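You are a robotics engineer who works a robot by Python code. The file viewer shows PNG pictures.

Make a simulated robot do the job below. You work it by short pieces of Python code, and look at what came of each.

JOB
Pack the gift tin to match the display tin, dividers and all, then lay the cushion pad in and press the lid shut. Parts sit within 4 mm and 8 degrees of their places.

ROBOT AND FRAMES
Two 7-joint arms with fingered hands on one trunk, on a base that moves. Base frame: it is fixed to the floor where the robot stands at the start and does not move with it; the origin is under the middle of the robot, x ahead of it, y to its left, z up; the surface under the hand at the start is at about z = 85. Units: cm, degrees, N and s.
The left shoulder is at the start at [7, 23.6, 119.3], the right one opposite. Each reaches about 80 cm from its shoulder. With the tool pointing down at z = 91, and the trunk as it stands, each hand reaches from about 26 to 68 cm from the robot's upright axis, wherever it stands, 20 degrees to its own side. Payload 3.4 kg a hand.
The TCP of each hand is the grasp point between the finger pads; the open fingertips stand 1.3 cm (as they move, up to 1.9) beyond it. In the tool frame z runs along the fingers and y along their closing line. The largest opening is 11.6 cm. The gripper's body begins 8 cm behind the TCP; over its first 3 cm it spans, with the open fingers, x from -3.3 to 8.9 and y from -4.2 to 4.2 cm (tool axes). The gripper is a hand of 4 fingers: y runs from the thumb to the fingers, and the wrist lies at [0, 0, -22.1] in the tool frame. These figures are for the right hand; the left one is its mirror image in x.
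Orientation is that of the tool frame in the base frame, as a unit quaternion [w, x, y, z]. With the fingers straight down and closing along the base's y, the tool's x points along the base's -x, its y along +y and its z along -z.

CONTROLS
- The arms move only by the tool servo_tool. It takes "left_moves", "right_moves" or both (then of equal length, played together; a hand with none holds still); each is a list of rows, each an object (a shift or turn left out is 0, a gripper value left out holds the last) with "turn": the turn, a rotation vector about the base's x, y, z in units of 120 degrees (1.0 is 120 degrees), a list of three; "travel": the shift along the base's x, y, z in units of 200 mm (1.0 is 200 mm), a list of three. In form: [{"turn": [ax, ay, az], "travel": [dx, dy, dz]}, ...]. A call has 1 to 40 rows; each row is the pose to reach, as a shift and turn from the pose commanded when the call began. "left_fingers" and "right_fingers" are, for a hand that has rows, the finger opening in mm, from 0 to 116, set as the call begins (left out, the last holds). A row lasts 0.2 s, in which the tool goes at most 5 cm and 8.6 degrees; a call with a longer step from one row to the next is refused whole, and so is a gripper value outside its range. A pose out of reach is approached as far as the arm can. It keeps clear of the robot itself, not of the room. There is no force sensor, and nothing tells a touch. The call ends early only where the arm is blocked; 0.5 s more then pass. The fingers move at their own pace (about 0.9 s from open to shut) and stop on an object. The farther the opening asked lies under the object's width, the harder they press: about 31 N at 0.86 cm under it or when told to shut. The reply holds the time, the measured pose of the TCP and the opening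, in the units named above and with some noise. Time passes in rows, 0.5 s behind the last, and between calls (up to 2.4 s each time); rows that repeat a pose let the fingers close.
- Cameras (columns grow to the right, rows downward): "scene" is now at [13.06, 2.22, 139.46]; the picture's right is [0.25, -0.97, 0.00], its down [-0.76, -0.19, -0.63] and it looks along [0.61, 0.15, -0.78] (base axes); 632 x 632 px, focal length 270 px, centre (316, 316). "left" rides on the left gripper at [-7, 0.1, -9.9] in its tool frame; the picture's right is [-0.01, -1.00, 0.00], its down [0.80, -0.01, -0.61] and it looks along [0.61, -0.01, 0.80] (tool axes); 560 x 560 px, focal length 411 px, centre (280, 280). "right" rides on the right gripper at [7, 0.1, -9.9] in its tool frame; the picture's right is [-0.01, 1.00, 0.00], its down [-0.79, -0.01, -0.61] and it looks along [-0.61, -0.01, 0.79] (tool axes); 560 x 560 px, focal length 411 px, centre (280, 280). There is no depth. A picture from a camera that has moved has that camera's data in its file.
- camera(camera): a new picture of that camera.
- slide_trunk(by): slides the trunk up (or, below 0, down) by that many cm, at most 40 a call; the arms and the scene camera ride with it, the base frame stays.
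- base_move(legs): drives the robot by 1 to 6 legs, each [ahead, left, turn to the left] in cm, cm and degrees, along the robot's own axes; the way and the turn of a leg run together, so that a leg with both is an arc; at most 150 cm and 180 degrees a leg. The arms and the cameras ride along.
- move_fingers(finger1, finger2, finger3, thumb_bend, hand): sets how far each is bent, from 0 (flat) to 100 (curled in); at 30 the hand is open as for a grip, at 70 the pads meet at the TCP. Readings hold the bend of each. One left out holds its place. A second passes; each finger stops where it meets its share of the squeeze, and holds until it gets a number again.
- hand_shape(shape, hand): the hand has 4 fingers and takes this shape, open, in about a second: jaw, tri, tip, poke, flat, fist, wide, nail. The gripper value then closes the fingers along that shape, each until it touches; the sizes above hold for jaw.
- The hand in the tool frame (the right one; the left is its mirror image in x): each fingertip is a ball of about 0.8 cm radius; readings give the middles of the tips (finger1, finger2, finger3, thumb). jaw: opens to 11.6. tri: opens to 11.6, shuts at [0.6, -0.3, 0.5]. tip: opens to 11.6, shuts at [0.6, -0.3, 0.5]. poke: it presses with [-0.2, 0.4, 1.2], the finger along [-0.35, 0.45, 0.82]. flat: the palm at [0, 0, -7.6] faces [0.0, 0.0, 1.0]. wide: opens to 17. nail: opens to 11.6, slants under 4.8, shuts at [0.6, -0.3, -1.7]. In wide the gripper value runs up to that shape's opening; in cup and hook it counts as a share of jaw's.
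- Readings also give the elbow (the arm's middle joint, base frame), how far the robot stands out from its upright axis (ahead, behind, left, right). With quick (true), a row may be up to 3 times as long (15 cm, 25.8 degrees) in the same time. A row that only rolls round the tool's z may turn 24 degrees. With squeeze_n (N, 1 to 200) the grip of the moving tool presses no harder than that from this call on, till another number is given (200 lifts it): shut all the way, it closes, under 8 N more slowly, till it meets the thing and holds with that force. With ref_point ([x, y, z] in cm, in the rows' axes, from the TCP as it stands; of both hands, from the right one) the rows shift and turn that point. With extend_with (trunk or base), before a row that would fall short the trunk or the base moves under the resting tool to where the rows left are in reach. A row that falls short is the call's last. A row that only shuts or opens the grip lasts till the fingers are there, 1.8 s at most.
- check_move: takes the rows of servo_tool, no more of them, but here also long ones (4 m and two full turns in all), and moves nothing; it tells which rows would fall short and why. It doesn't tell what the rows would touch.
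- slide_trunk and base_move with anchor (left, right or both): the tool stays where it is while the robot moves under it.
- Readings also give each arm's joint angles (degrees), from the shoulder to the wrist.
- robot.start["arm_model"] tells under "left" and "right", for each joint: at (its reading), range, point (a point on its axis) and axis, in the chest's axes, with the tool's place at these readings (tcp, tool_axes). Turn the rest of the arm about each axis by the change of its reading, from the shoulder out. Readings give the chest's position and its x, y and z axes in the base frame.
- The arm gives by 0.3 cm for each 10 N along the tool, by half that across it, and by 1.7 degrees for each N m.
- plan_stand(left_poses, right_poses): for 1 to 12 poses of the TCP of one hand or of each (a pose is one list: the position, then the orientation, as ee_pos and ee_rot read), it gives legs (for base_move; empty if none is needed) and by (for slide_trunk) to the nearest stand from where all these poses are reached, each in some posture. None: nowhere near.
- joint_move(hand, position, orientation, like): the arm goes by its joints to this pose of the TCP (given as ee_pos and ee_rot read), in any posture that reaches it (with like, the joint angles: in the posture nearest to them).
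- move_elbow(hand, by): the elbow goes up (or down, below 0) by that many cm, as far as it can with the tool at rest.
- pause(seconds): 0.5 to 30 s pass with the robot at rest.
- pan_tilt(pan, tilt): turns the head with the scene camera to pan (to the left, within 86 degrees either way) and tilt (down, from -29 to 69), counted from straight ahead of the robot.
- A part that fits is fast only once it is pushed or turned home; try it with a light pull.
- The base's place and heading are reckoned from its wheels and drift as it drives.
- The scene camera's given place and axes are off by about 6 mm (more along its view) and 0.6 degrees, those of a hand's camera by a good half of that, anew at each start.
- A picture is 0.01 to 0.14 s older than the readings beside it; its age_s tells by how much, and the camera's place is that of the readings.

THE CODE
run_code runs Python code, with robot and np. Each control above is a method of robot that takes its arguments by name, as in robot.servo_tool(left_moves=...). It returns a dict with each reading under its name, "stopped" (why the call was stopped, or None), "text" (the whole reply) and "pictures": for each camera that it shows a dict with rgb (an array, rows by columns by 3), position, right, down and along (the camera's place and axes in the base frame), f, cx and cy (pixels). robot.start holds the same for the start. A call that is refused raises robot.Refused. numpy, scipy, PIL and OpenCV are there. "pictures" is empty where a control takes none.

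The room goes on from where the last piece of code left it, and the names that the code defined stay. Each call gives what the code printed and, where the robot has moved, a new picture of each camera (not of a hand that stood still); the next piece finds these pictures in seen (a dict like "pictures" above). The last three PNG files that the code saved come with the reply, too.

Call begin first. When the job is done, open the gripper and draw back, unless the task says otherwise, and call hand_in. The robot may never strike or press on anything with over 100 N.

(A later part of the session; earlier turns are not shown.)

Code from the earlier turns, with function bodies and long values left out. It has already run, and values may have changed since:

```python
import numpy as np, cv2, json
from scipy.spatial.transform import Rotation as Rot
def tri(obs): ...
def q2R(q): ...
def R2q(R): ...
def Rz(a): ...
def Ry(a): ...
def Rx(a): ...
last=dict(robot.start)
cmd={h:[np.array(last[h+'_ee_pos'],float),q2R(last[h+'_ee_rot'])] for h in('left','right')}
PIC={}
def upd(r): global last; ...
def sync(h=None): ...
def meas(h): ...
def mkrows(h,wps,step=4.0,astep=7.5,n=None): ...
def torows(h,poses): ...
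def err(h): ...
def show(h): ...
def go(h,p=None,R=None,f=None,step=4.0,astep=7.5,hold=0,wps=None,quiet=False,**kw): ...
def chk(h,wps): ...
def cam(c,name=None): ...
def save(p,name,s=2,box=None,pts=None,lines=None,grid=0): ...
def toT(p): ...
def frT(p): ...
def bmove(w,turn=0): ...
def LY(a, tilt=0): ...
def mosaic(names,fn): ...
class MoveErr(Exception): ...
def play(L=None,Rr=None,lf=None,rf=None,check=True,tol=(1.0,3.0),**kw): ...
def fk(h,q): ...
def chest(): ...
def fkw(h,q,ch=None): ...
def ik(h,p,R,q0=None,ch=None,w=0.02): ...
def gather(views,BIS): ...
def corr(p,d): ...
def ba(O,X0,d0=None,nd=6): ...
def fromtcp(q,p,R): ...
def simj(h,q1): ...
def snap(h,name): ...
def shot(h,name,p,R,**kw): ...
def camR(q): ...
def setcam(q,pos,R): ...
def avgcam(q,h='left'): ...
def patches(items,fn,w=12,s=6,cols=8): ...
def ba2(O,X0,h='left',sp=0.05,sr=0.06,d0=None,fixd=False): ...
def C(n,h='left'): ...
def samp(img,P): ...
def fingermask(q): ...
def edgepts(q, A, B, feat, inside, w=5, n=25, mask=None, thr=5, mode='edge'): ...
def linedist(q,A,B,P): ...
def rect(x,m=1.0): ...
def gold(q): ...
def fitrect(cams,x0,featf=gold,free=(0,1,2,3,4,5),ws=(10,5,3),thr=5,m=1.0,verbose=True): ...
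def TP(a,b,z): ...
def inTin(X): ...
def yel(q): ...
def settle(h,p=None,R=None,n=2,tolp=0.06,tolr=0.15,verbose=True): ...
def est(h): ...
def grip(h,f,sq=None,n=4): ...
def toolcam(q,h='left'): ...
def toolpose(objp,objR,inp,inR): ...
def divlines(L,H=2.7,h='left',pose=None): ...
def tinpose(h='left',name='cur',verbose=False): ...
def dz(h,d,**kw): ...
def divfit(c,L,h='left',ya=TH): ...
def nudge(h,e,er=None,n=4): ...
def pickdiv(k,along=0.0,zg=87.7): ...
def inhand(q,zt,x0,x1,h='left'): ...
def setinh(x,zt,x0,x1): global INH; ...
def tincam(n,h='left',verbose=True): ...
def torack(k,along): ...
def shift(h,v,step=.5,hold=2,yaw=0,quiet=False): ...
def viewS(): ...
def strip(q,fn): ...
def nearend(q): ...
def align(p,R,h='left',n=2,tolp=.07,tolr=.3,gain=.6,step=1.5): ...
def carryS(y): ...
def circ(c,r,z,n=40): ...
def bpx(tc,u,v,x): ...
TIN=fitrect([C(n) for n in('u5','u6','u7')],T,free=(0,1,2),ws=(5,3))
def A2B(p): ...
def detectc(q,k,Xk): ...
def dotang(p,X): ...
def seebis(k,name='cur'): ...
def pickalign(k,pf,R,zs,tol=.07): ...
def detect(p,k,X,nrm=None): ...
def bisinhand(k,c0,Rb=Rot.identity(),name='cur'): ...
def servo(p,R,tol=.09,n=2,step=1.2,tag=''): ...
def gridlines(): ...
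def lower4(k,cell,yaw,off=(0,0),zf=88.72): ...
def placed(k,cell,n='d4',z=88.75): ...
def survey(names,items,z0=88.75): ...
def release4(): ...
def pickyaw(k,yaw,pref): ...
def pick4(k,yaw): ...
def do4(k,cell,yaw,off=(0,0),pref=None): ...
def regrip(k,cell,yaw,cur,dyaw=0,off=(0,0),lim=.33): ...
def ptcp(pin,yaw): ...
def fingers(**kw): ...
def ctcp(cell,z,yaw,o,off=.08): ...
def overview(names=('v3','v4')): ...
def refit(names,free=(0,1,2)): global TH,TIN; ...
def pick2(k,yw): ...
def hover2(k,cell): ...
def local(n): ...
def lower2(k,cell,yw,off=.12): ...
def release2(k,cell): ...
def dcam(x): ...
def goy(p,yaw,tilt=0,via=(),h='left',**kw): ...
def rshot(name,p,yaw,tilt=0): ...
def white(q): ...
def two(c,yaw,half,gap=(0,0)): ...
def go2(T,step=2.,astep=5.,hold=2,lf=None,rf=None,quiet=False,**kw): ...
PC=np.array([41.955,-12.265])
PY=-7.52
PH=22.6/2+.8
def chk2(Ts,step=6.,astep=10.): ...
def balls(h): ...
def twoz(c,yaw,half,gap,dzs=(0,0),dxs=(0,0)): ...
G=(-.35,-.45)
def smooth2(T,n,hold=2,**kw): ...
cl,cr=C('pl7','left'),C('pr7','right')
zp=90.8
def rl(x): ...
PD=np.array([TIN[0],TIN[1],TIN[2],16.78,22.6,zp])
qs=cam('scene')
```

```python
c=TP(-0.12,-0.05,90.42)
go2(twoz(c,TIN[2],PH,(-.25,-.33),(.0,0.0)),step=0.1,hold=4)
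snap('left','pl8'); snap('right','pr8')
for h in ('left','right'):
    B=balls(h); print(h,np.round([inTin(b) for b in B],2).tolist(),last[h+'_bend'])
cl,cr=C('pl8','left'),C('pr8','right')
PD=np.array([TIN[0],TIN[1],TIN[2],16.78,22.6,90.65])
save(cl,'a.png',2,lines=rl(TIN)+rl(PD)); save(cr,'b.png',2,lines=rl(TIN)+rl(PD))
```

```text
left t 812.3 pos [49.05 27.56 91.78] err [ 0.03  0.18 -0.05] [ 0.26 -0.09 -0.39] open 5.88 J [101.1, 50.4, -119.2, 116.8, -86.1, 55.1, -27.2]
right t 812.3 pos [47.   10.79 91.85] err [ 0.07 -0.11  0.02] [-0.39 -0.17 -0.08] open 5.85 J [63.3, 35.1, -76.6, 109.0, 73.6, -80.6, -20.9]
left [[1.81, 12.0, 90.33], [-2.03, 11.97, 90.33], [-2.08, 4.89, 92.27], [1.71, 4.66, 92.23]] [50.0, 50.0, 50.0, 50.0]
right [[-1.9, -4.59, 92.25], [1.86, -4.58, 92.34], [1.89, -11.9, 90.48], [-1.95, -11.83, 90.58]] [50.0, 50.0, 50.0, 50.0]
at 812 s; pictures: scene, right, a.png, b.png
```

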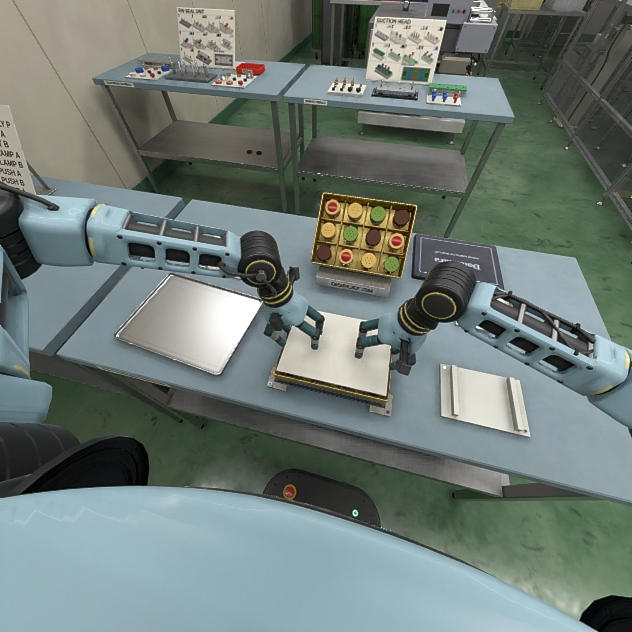

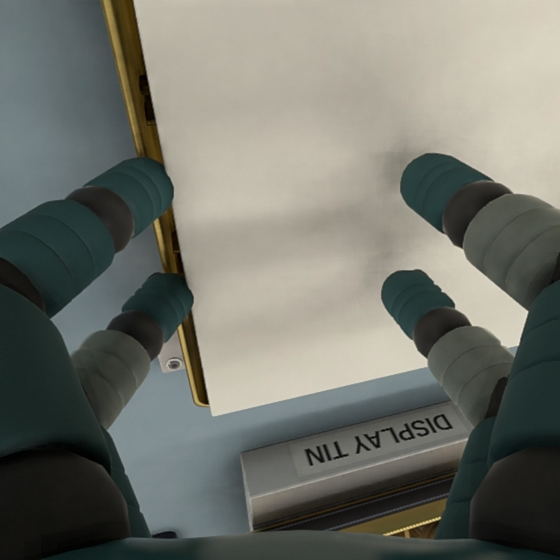

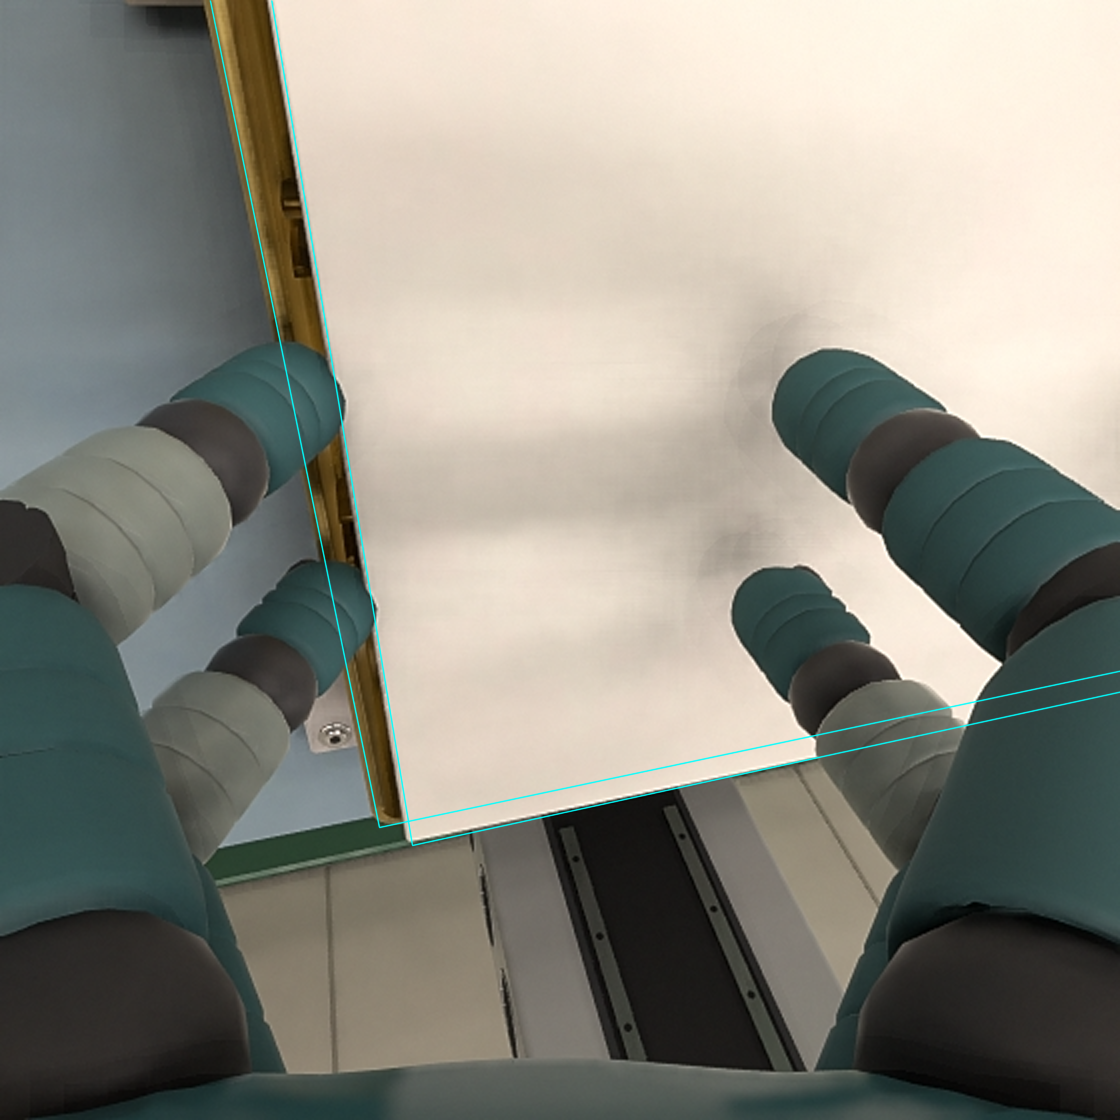

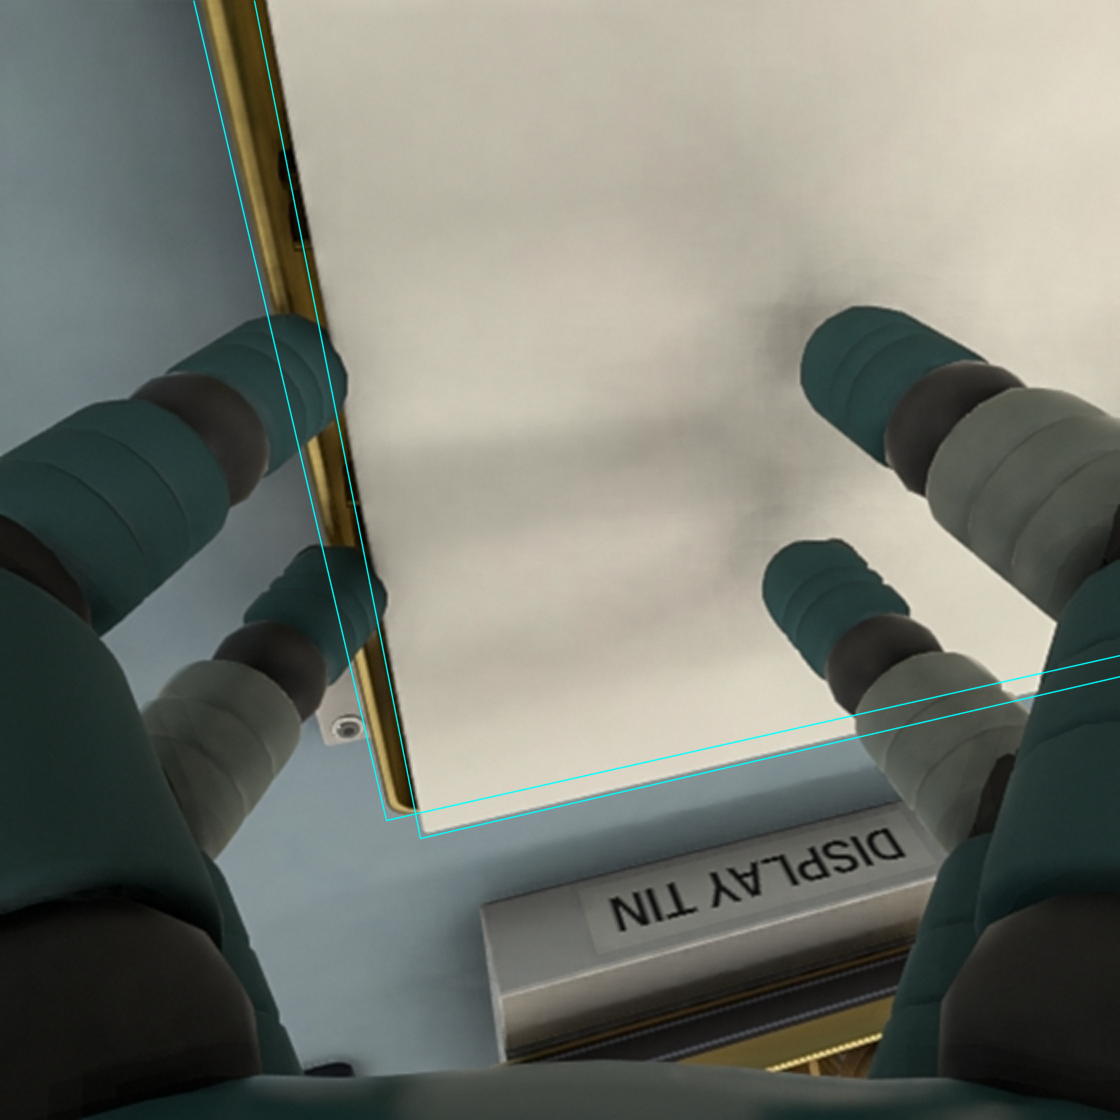

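```python
c=TP(-0.10,-0.05,90.52)
go2(twoz(c,TIN[2],PH,(.45,.37),(.08,0.0)),step=0.12,hold=3)
snap('left','pl9'); snap('right','pr9')
c=TP(0,0,97)
go2(twoz(c,TIN[2],PH,(.45,.37),(0,0.0)),step=1.5,hold=3)
snap('left','pl10'); snap('right','pr10'); mosaic(['pl9','pr9','pl10','pr10'],'a.png')
qs=cam('scene'); save(qs,'c.png',6,box=(245,290,425,425))
```

```text
left t 815.3 pos [48.97 27.97 91.93] err [-0.16 -0.1  -0.08] [ 0.01 -0.16 -0.15] open 5.89 J [101.2, 51.5, -119.2, 117.2, -85.9, 55.2, -28.0]
right t 815.3 pos [46.9  10.12 91.9 ] err [ 0.04 -0.08 -0.03] [-0.16 -0.06 -0.17] open 5.85 J [63.0, 36.5, -76.2, 109.7, 74.0, -80.4, -21.6]
left t 817.0 pos [49.21 28.18 98.42] err [-0.02  0.08  0.01] [-0.1  -0.16 -0.15] open 5.89 J [107.8, 54.3, -114.5, 119.5, -78.6, 63.0, -29.0]
right t 817.0 pos [46.85  9.99 98.5 ] err [-0.12 -0.25  0.09] [-0.16 -0.06 -0.17] open 5.85 J [68.3, 36.4, -71.2, 112.2, 80.4, -87.2, -19.2]
at 817 s; pictures: scene, right, left, a.png, c.png
```

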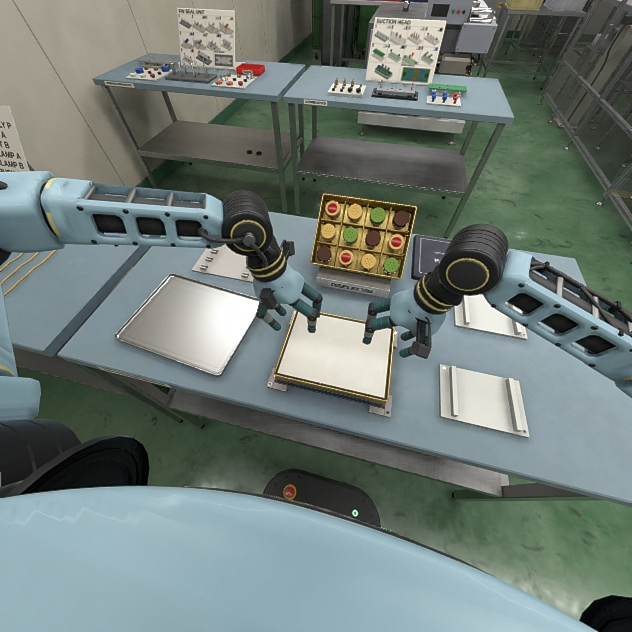

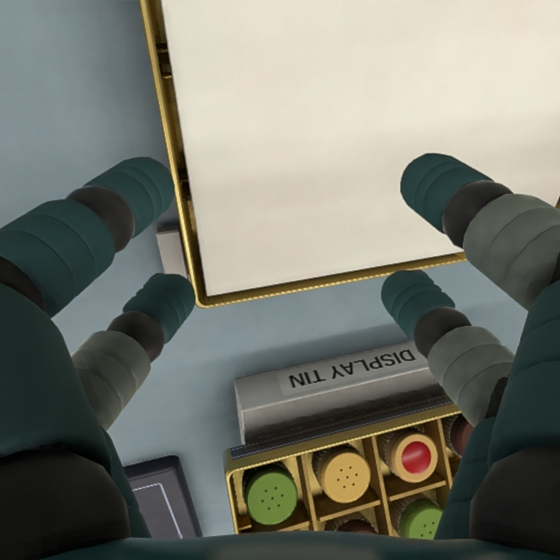

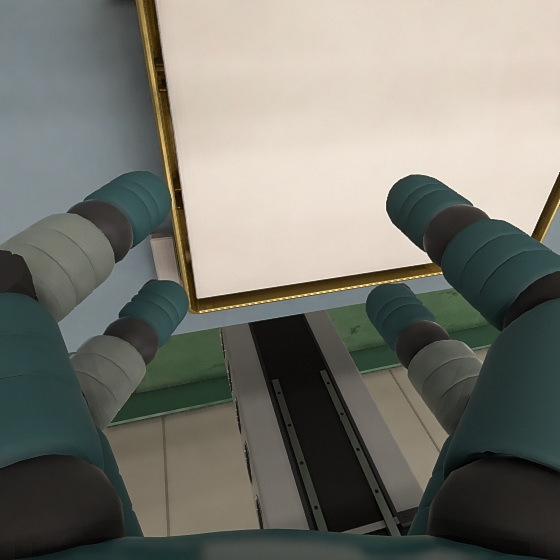

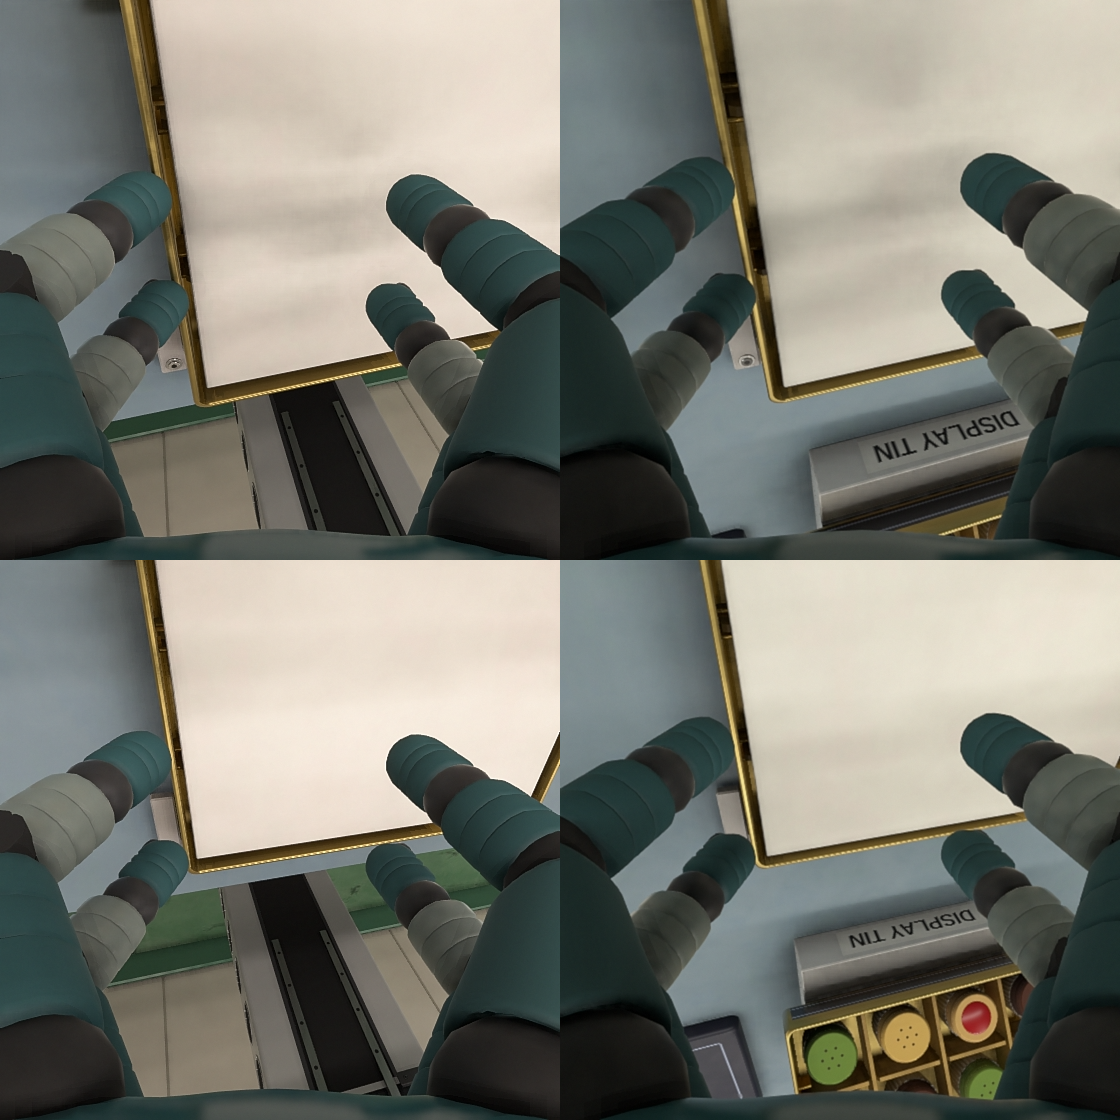

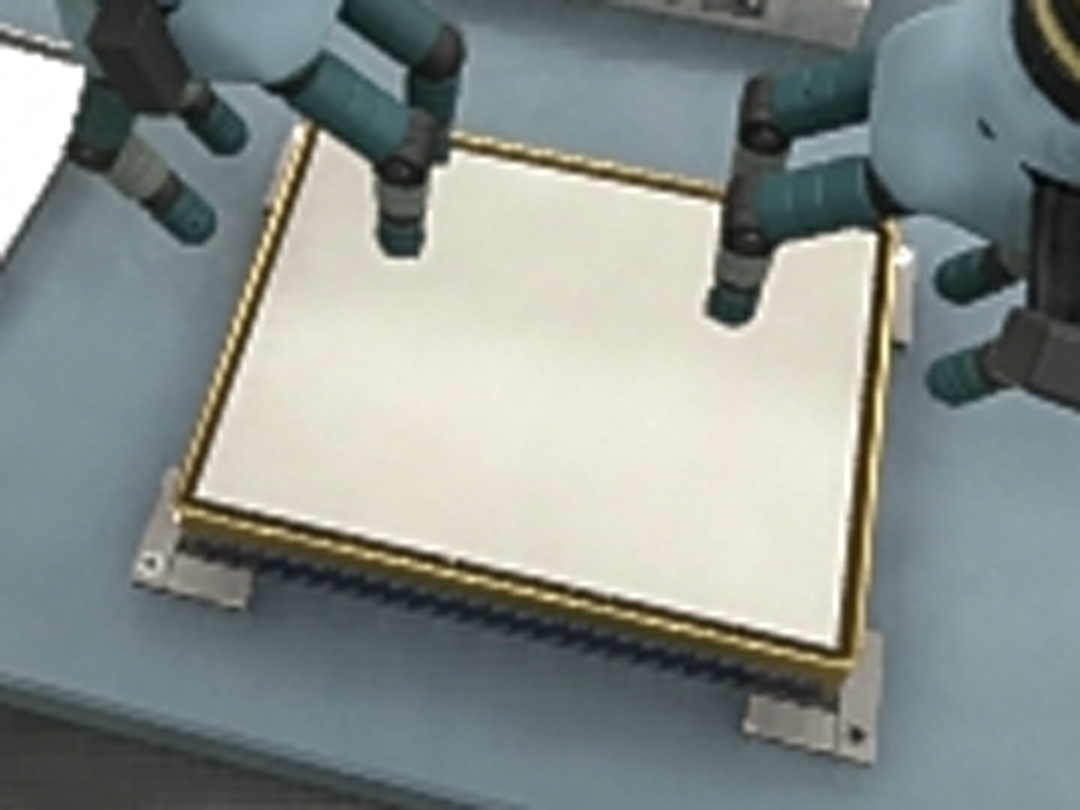

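```python
go2(twoz(TP(0,0,104),TIN[2],PH,(0,0)),step=2.5,hold=3)
snap('left','pl11'); snap('right','pr11')
cams=[C('pl10','left'),C('pr10','right'),C('pl11','left'),C('pr11','right'),C('pl9','left'),C('pr9','right')]
T=fitrect(cams,TIN,free=(0,1,2,5),ws=(8,4,3)); print('tin',T,T-TIN)
P=fitrect(cams,[TIN[0],TIN[1],TIN[2],16.78,22.6,89.15],featf=white,free=(0,1,2,5),ws=(5,3,3)); print('pad',P,Rz(-T[2]).apply([*(P-T)[:2],0]),P[2]-T[2])
save(cams[2],'a.png',2,lines=rl(T)+rl(P)); save(cams[3],'b.png',2,lines=rl(T)+rl(P))
```

```text
left t 818.3 pos [ 49.19  27.75 105.44] err [0.01 0.09 0.03] [-0.1  -0.16 -0.15] open 5.89 J [116.0, 54.2, -110.1, 118.9, -69.2, 70.9, -29.2]
right t 818.3 pos [ 47.02  10.68 105.49] err [0.01 0.07 0.08] [-0.16 -0.18 -0.08] open 5.87 J [75.3, 33.5, -65.6, 111.2, 88.0, -94.9, -16.2]
[(0, 17, 1.4), (2, 3, -1.4), (3, 17, -0.1), (1, 17, 0.1), (0, 18, 0.1), (2, 20, 0.9), (3, 17, 1.1), (1, 19, -0.8), (2, 15, -0.8), (3, 17, -0.2), (0, 9, -0.7), (3, 16, 0.1), (1, 13, 0.1), (2, 16, -0.3)]
tin [48.09 19.18 -7.16 18.13 23.97 89.52] [-0.    0.05  0.07  0.    0.   -0.02]
[(0, 17, 1.6), (2, 5, -1.6), (1, 19, 0.0), (0, 19, 0.2), (2, 21, 0.5), (1, 19, -0.8), (3, 17, -0.4), (0, 14, -0.4), (1, 14, 0.1)]
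pad [48.22 19.21 -7.53 16.78 22.6  89.17] [0.12 0.04 0.  ] -0.367644890446857
at 818 s; pictures: scene, right, left, a.png, b.png
```

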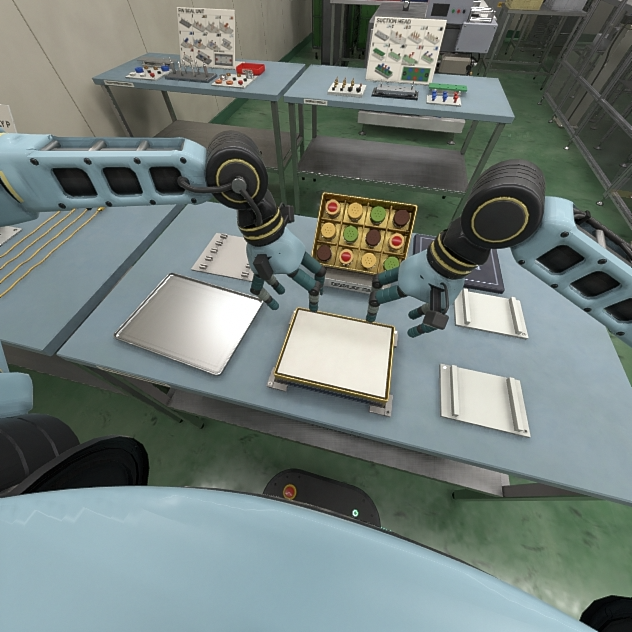

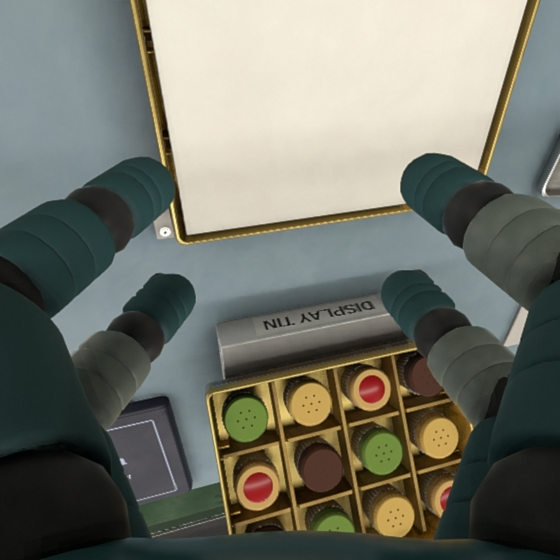

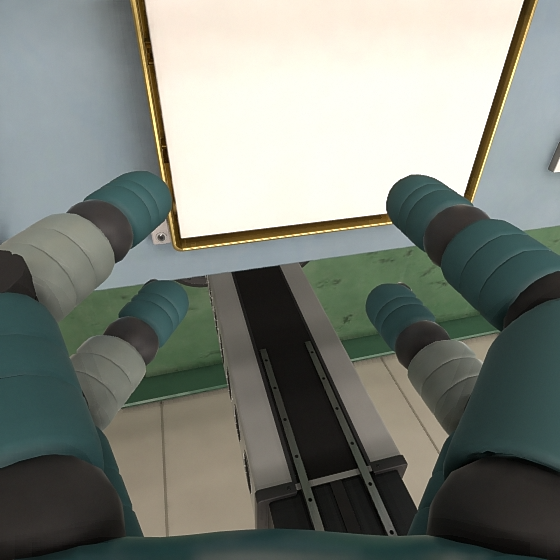

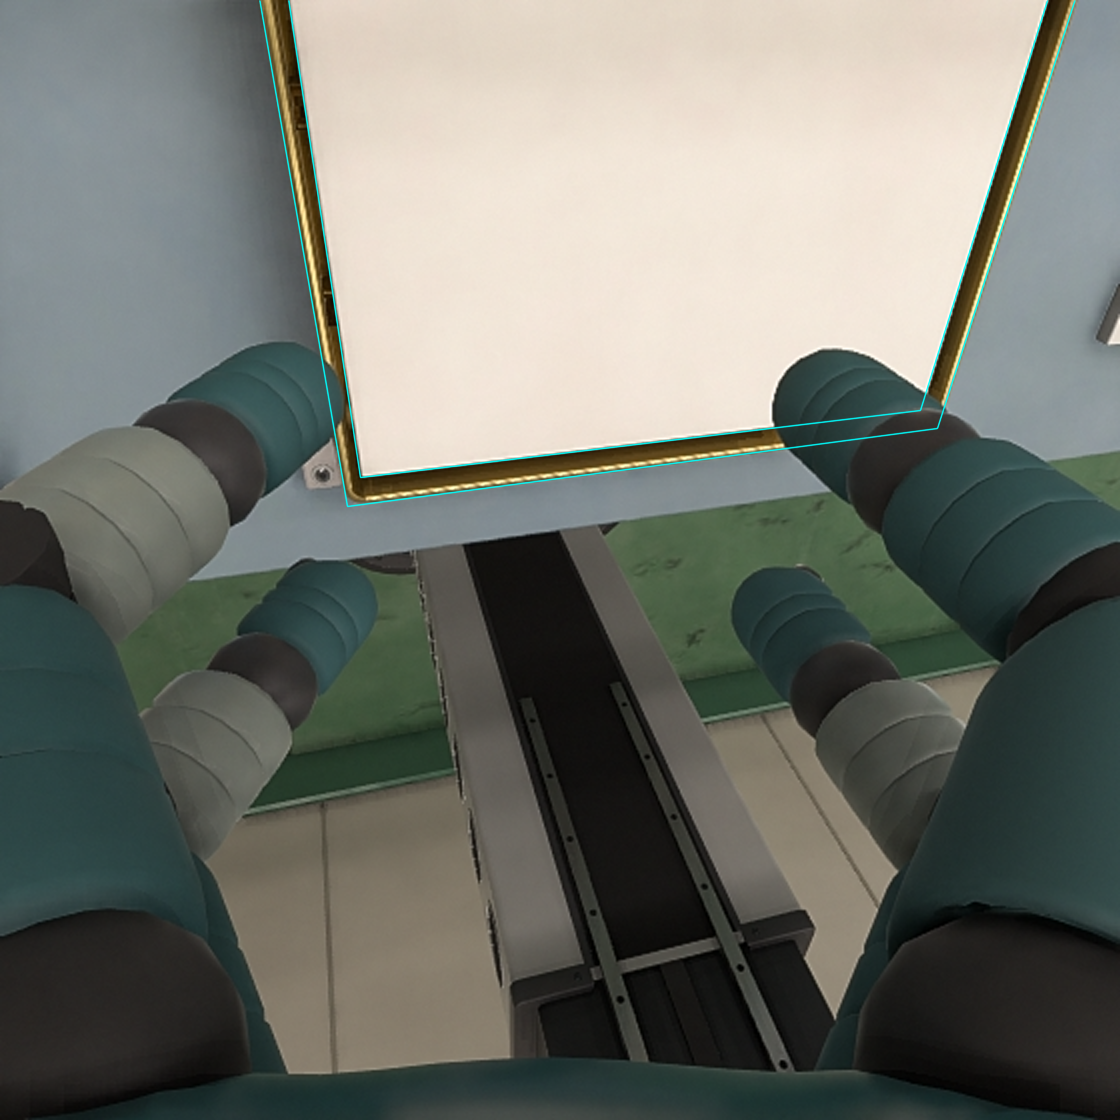

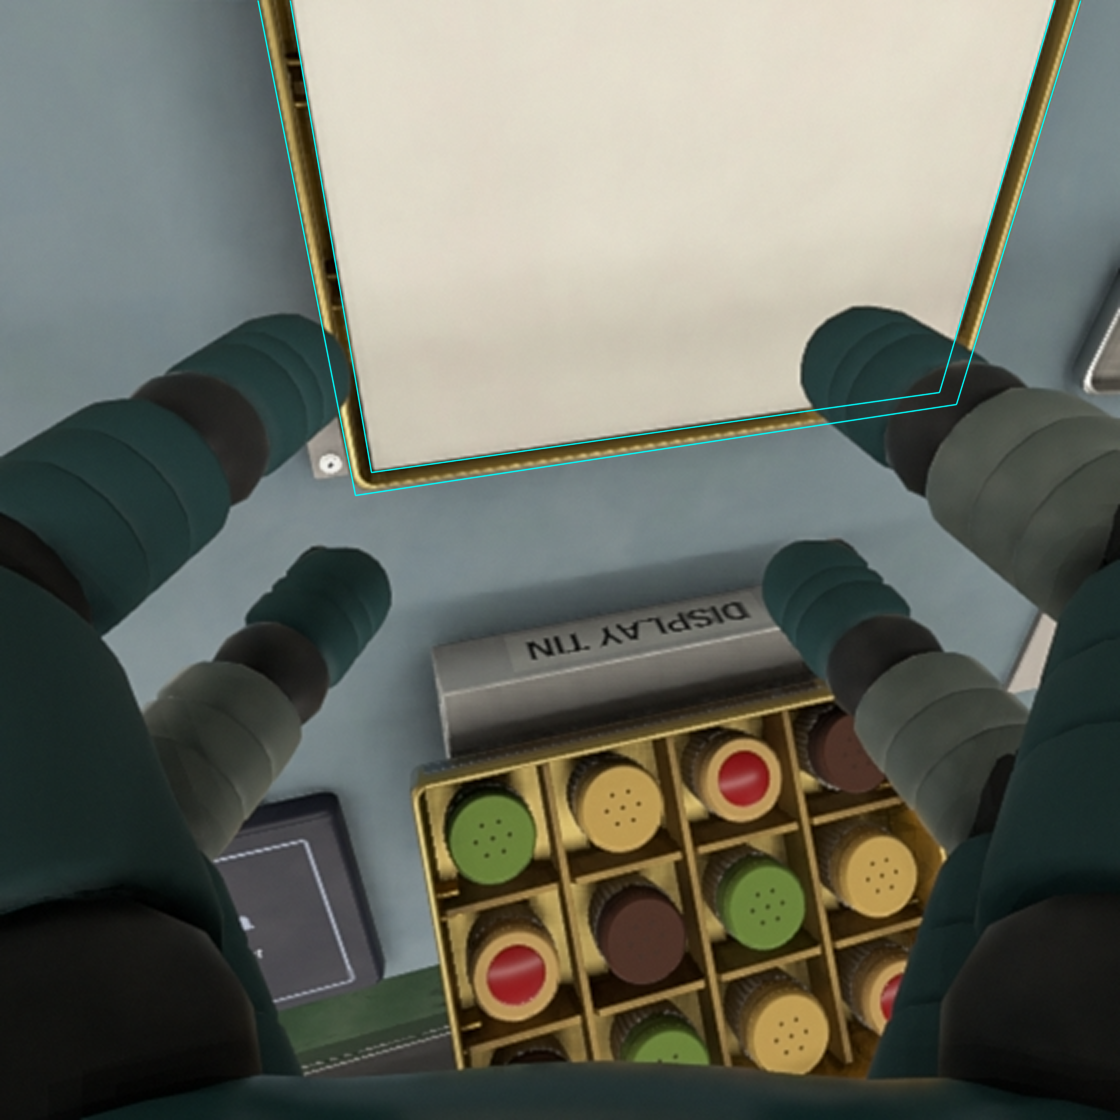

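```python
TIN=T.copy(); TIN[5]=89.53; TH=float(TIN[2])
q0=robot.start['pictures']['scene']; save(q0,'a.png',2)
print(robot.start['pictures'].keys(), list(PIC.keys()))
qs=cam('scene'); save(qs,'b.png',2)
```

```text
dict_keys(['scene', 'right', 'left']) ['s0', 'r0', 'l0', 'r1', 's1', 'l1', 's2', 'r2', 't1', 't2', 't3', 't4', 't5', 'b1', 'b2', 'b3', 'b4', 'b5', 'k1', 'k2', 'k3', 't4_t', 't5_t', 'b1_t', 'b2_t', 'b3_t', 'b4_t', 'b5_t', 'k1_t', 'k2_t', 'k3_t', 't1_t', 't2_t', 't3_t', 'h1', 'k4', 'k5', 'k6', 'k7', 'g0', 'g1', 'g2', 'g3', 'g4', 'cur', 'g5', 'g6', 'g7', 'p1', 'p2', 'p3', 'g8', 'd1', 'd2', 'd3', 'd4', 'e1', 'e2', 'jaw24', 'Rjaw24', 'tip60', 'Rtip60', 'tip40', 'Rtip40', 'tri40', 'Rtri40', 'nail40', 'Rnail40', 'f0', 'u1', 'u2', 'u3', 'u4', 'u5', 'u6', 'u7', 'v1', 'v2', 'v3', 'v4', 'v5', 'w1', 'w2', 'w3', 'w4', 'w5', 'a1', 'a2', 'a3', 'a4', 'a5', 'a6', 'a7', 'a8', 'x1', 'x2', 'x3', 'pl0', 'pr0', 'pl1', 'pr1', 'pl2', 'pr2', 'pl3', 'pr3', 'pl4', 'pr4', 'pl5', 'pr5', 'pl6', 'pr6', 'pl7', 'pr7', 'pl8', 'pr8', 'pl9', 'pr9', 'pl10', 'pr10', 'pl11', 'pr11']
at 818 s; pictures: a.png, b.png
```

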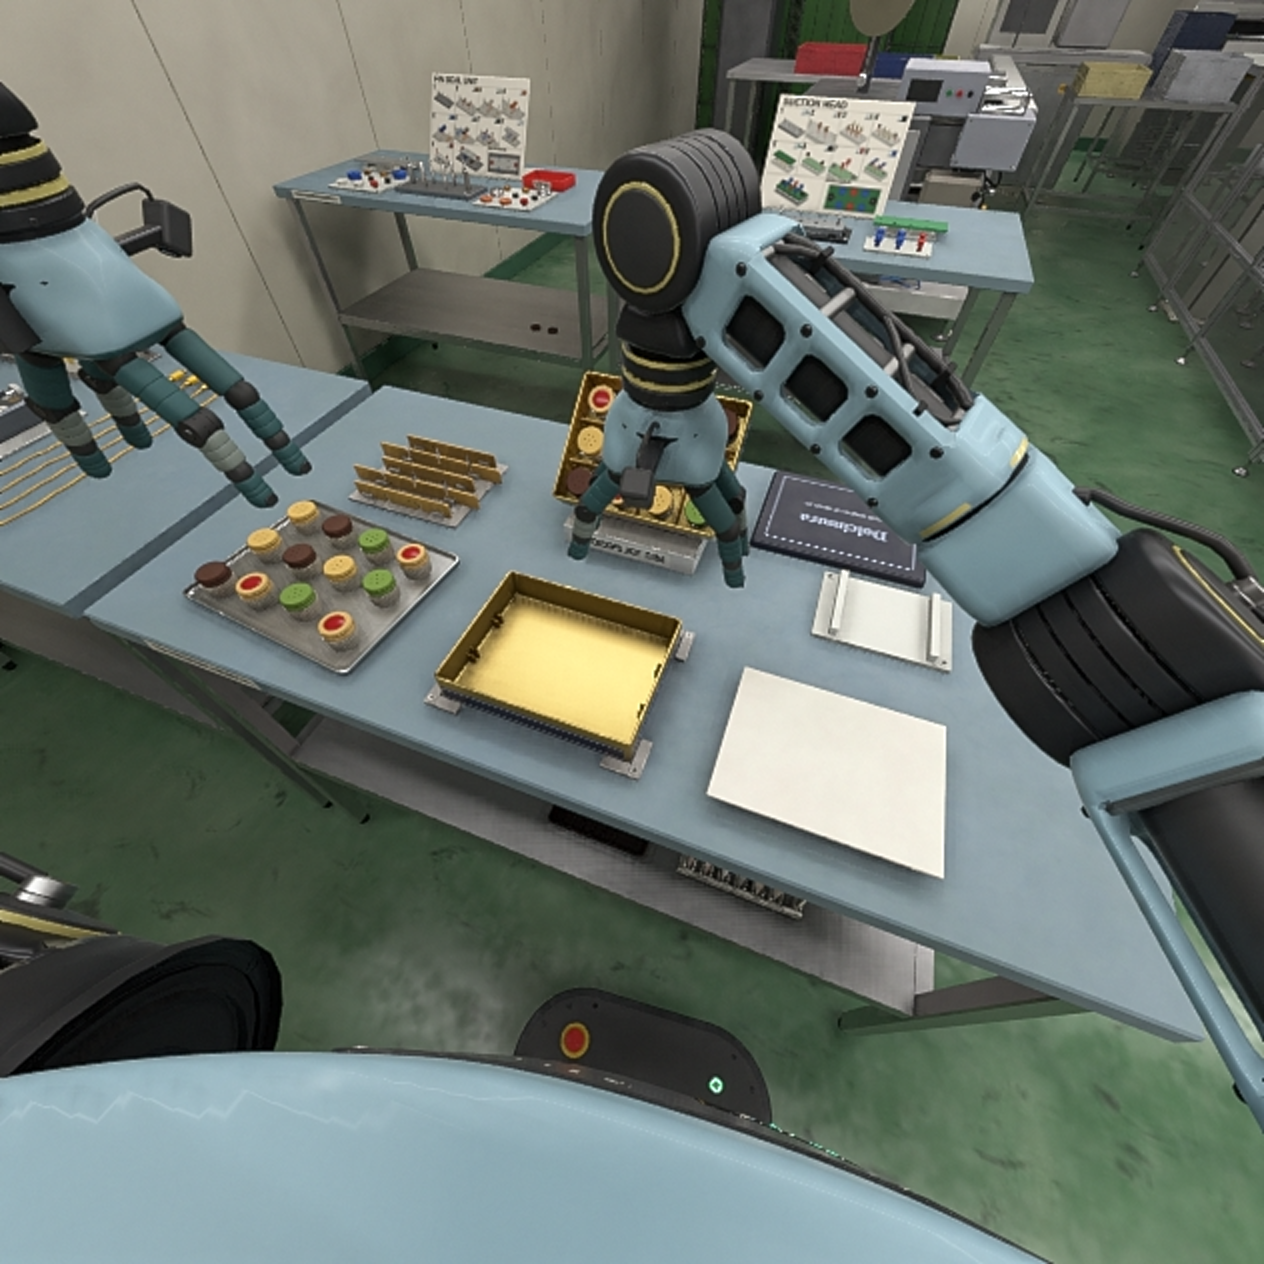

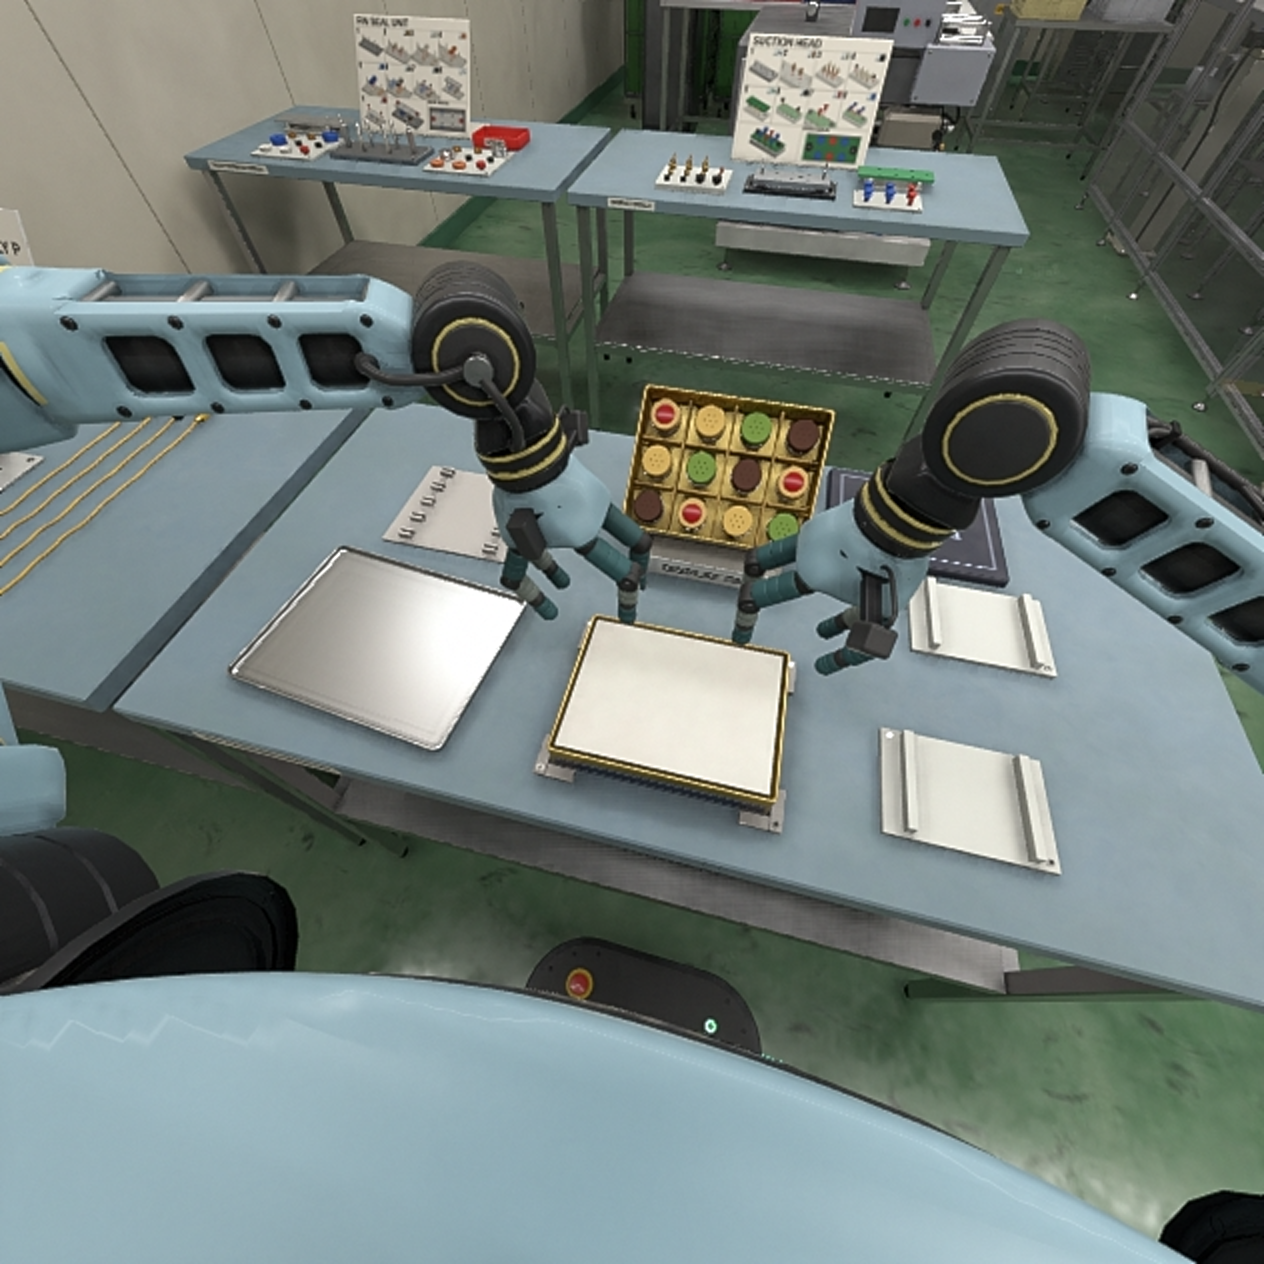

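```python
am=robot.start['arm_model']
for h in ('left','right'):
    print(h)
    for j in (am[h]['joints'] if isinstance(am[h],dict) and 'joints' in am[h] else [am[h]]): print('  ',j)
print(last['stands out'],last['chest position'],toT([*last['robot x, y, heading'][:2],0]),toT([*TIN[:2],0]))
```

```text
left
   {'at': [1.92, 115.8, 20.19, 103.1, -59.06, 103.51, -68.88], 'range': [[-66.0, 170.0], [-23.0, 147.0], [-147.0, 147.0], [2.0, 144.0], [-164.0, 164.0], [-115.0, 115.0], [-172.0, 172.0]], 'point': [[6.71, 16.7, 0.06], [6.71, 23.39, 0.07], [6.58, 30.77, 3.65], [8.94, 47.56, 13.0], [18.3, 46.57, 16.73], [37.0, 39.33, 21.6], [37.02, 39.35, 16.1]], 'axis': [[0.0, -1.0, -0.0018], [0.9994, -0.0001, 0.036], [0.0157, -0.8995, -0.4366], [0.3752, 0.4101, -0.8313], [-0.9062, 0.3507, -0.2361], [0.36, 0.933, 0.0042], [-0.0039, -0.003, 1.0]], 'slides': [False, False, False, False, False, False, False], 'tcp': [37.08, 39.4, -0.54], 'tool_axes': [[-1.0, -0.0003, -0.0039], [-0.0003, 1.0, 0.003], [0.0039, 0.003, -1.0]]}
right
   {'at': [87.52, -9.32, -60.3, 63.44, 73.05, -115.35, -21.76], 'range': [[-66.0, 170.0], [-23.0, 147.0], [-147.0, 147.0], [2.0, 144.0], [-164.0, 164.0], [-115.0, 115.0], [-172.0, 172.0]], 'point': [[6.71, -17.14, -0.01], [6.71, -23.83, -0.02], [14.8, -22.5, -0.35], [33.33, -16.94, 0.33], [39.25, -9.48, 3.77], [46.13, 7.82, 12.67], [46.15, 7.83, 7.17]], 'axis': [[0.0, -1.0, -0.0018], [-0.0409, 0.0018, -0.9992], [0.986, 0.1619, -0.0401], [0.1156, -0.4905, 0.8637], [0.3333, 0.8383, 0.4314], [0.9288, -0.3706, 0.0027], [0.0039, 0.0024, -1.0]], 'slides': [False, False, False, False, False, False, False], 'tcp': [46.21, 7.87, -9.47], 'tool_axes': [[-1.0, -0.0001, -0.0039], [-0.0001, 1.0, 0.0024], [0.0039, 0.0024, -1.0]]}
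[50.7, 26.3, 51.2, 43.4] [6.75, 20.6, 122.17] [ 3.68 21.51  0.  ] [45.32 25.03  0.  ]
at 818 s; pictures: none, as the robot has not moved
```

```python
b=np.array(last['robot x, y, heading'][:2]+[0]); tgt=frT([7.0,-2,0]); 
bmove(tgt-b)
print(toT([*last['robot x, y, heading'][:2],0]), toT(cmd['left'][0]),toT(cmd['right'][0]))
upd(robot.pan_tilt(pan=0,tilt=55))
qs=cam('scene'); save(qs,'b.png',2)
```

```text
[6.42, -3.59, -8.2] None
[ 6.82 -2.76  0.  ] [ 48.68   9.98 105.38] [ 48.72  -7.15 105.51]
at 821 s; pictures: scene, right, left, b.png
```

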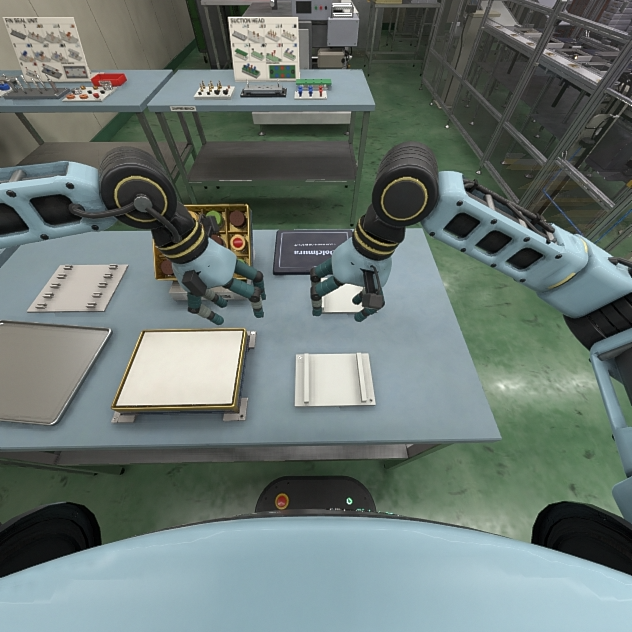

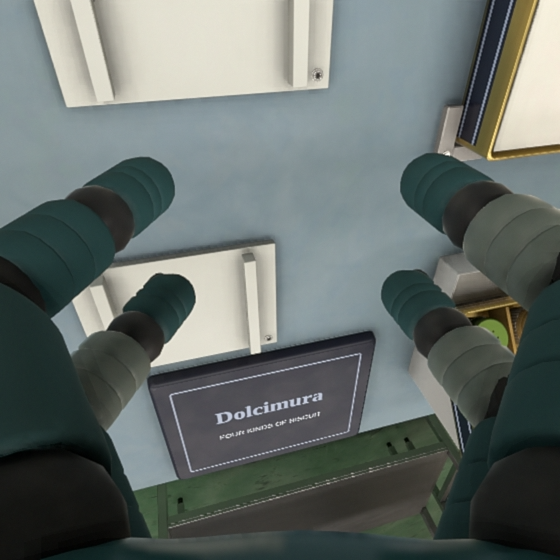

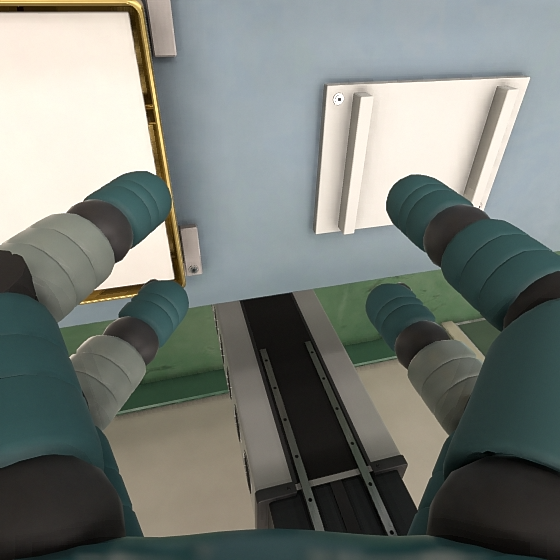

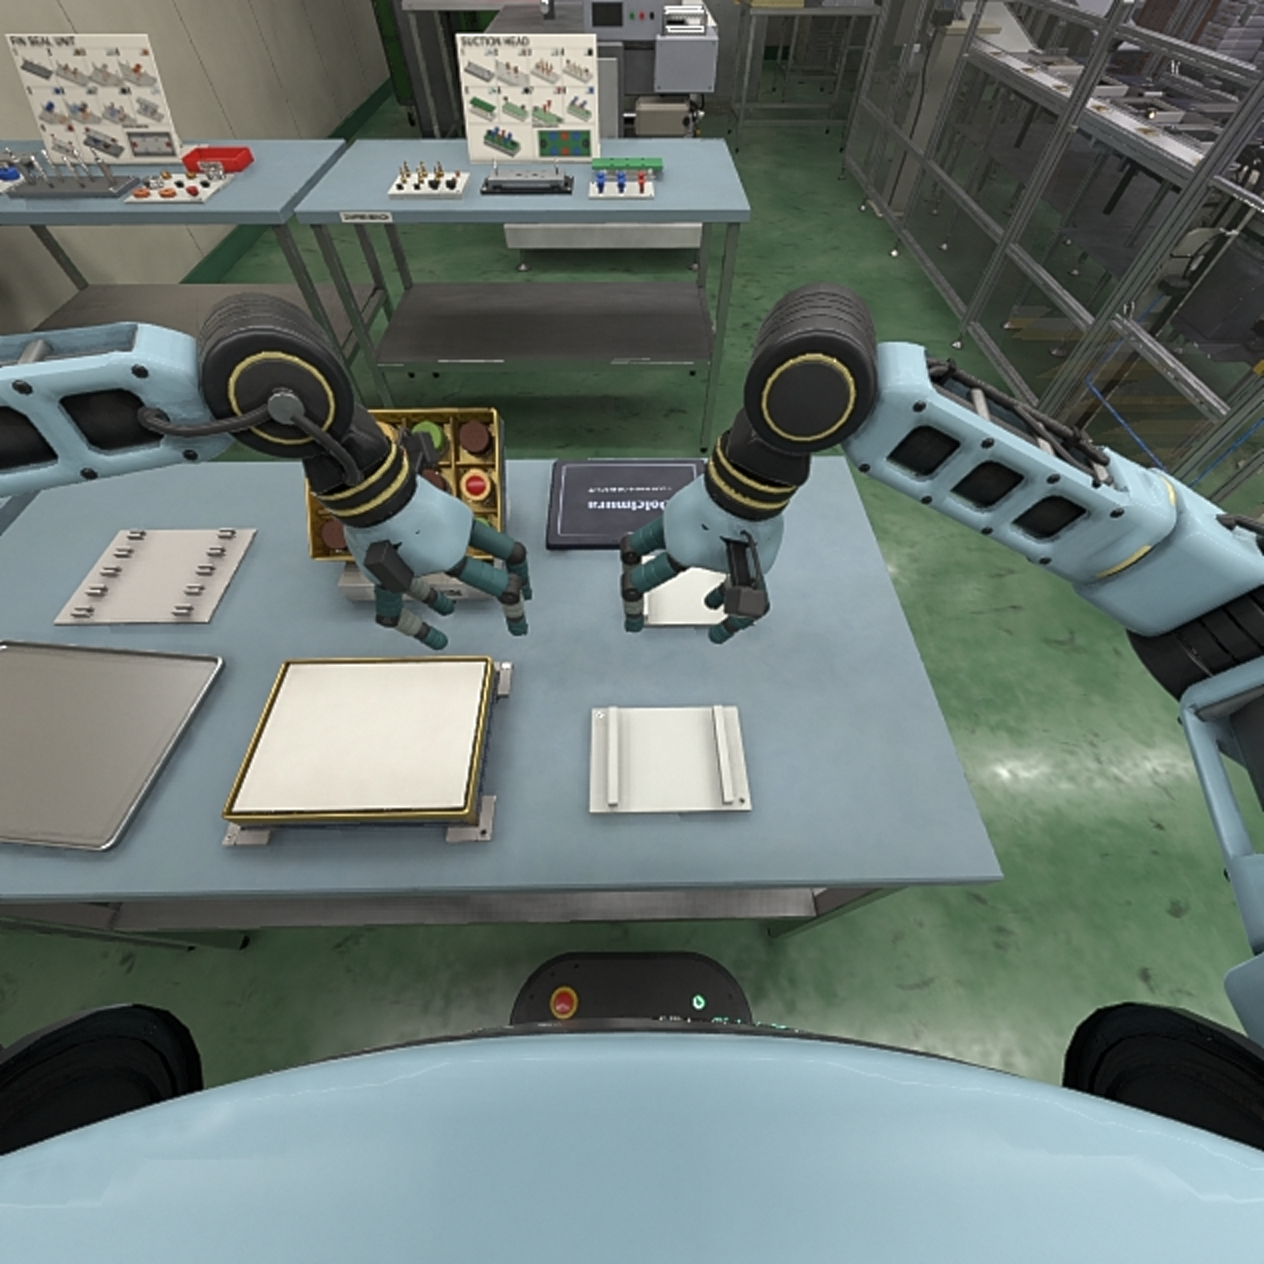

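```python
go('left',frT([46,18,108]),LY(0,0),quiet=True)
go('right',frT([56,-6,101]),LY(0,0),f=116,hold=3); snap('right','L1')
go('right',frT([64,-6,96]),LY(0,0),hold=3); snap('right','L2')
go('right',frT([64,-17,97]),LY(25,0),hold=3); snap('right','L3')
go('right',frT([58,-26,104]),LY(25,0),hold=3); snap('right','L4')
mosaic(['L1','L2','L3','L4'],'a.png')
```

```text
right t 823.9 pos [ 54.69 -13.18 101.07] err [-0.12 -0.24  0.07] [ 0.11 -0.01 -0.18] open 11.48 J [80.2, 16.6, -75.6, 84.3, 79.3, -100.2, -25.7]
right t 825.2 pos [ 62.68 -14.28  95.88] err [-0.07 -0.35 -0.12] [ 0.12  0.11 -0.18] open 11.48 J [79.1, 4.8, -77.9, 53.9, 74.7, -92.3, -43.6]
right t 826.7 pos [ 61.29 -25.26  96.78] err [-0.09 -0.41 -0.22] [ 0.19  0.26 -0.  ] open 11.48 J [79.0, 23.9, -77.8, 68.3, 78.1, -93.3, -73.4]
right t 828.2 pos [ 54.34 -33.52 104.07] err [ 0.03 -0.49  0.07] [ 0.1   0.13 -0.  ] open 11.48 J [81.2, 45.7, -71.3, 91.4, 84.2, -102.4, -72.2]
at 828 s; pictures: scene, right, left, a.png
```

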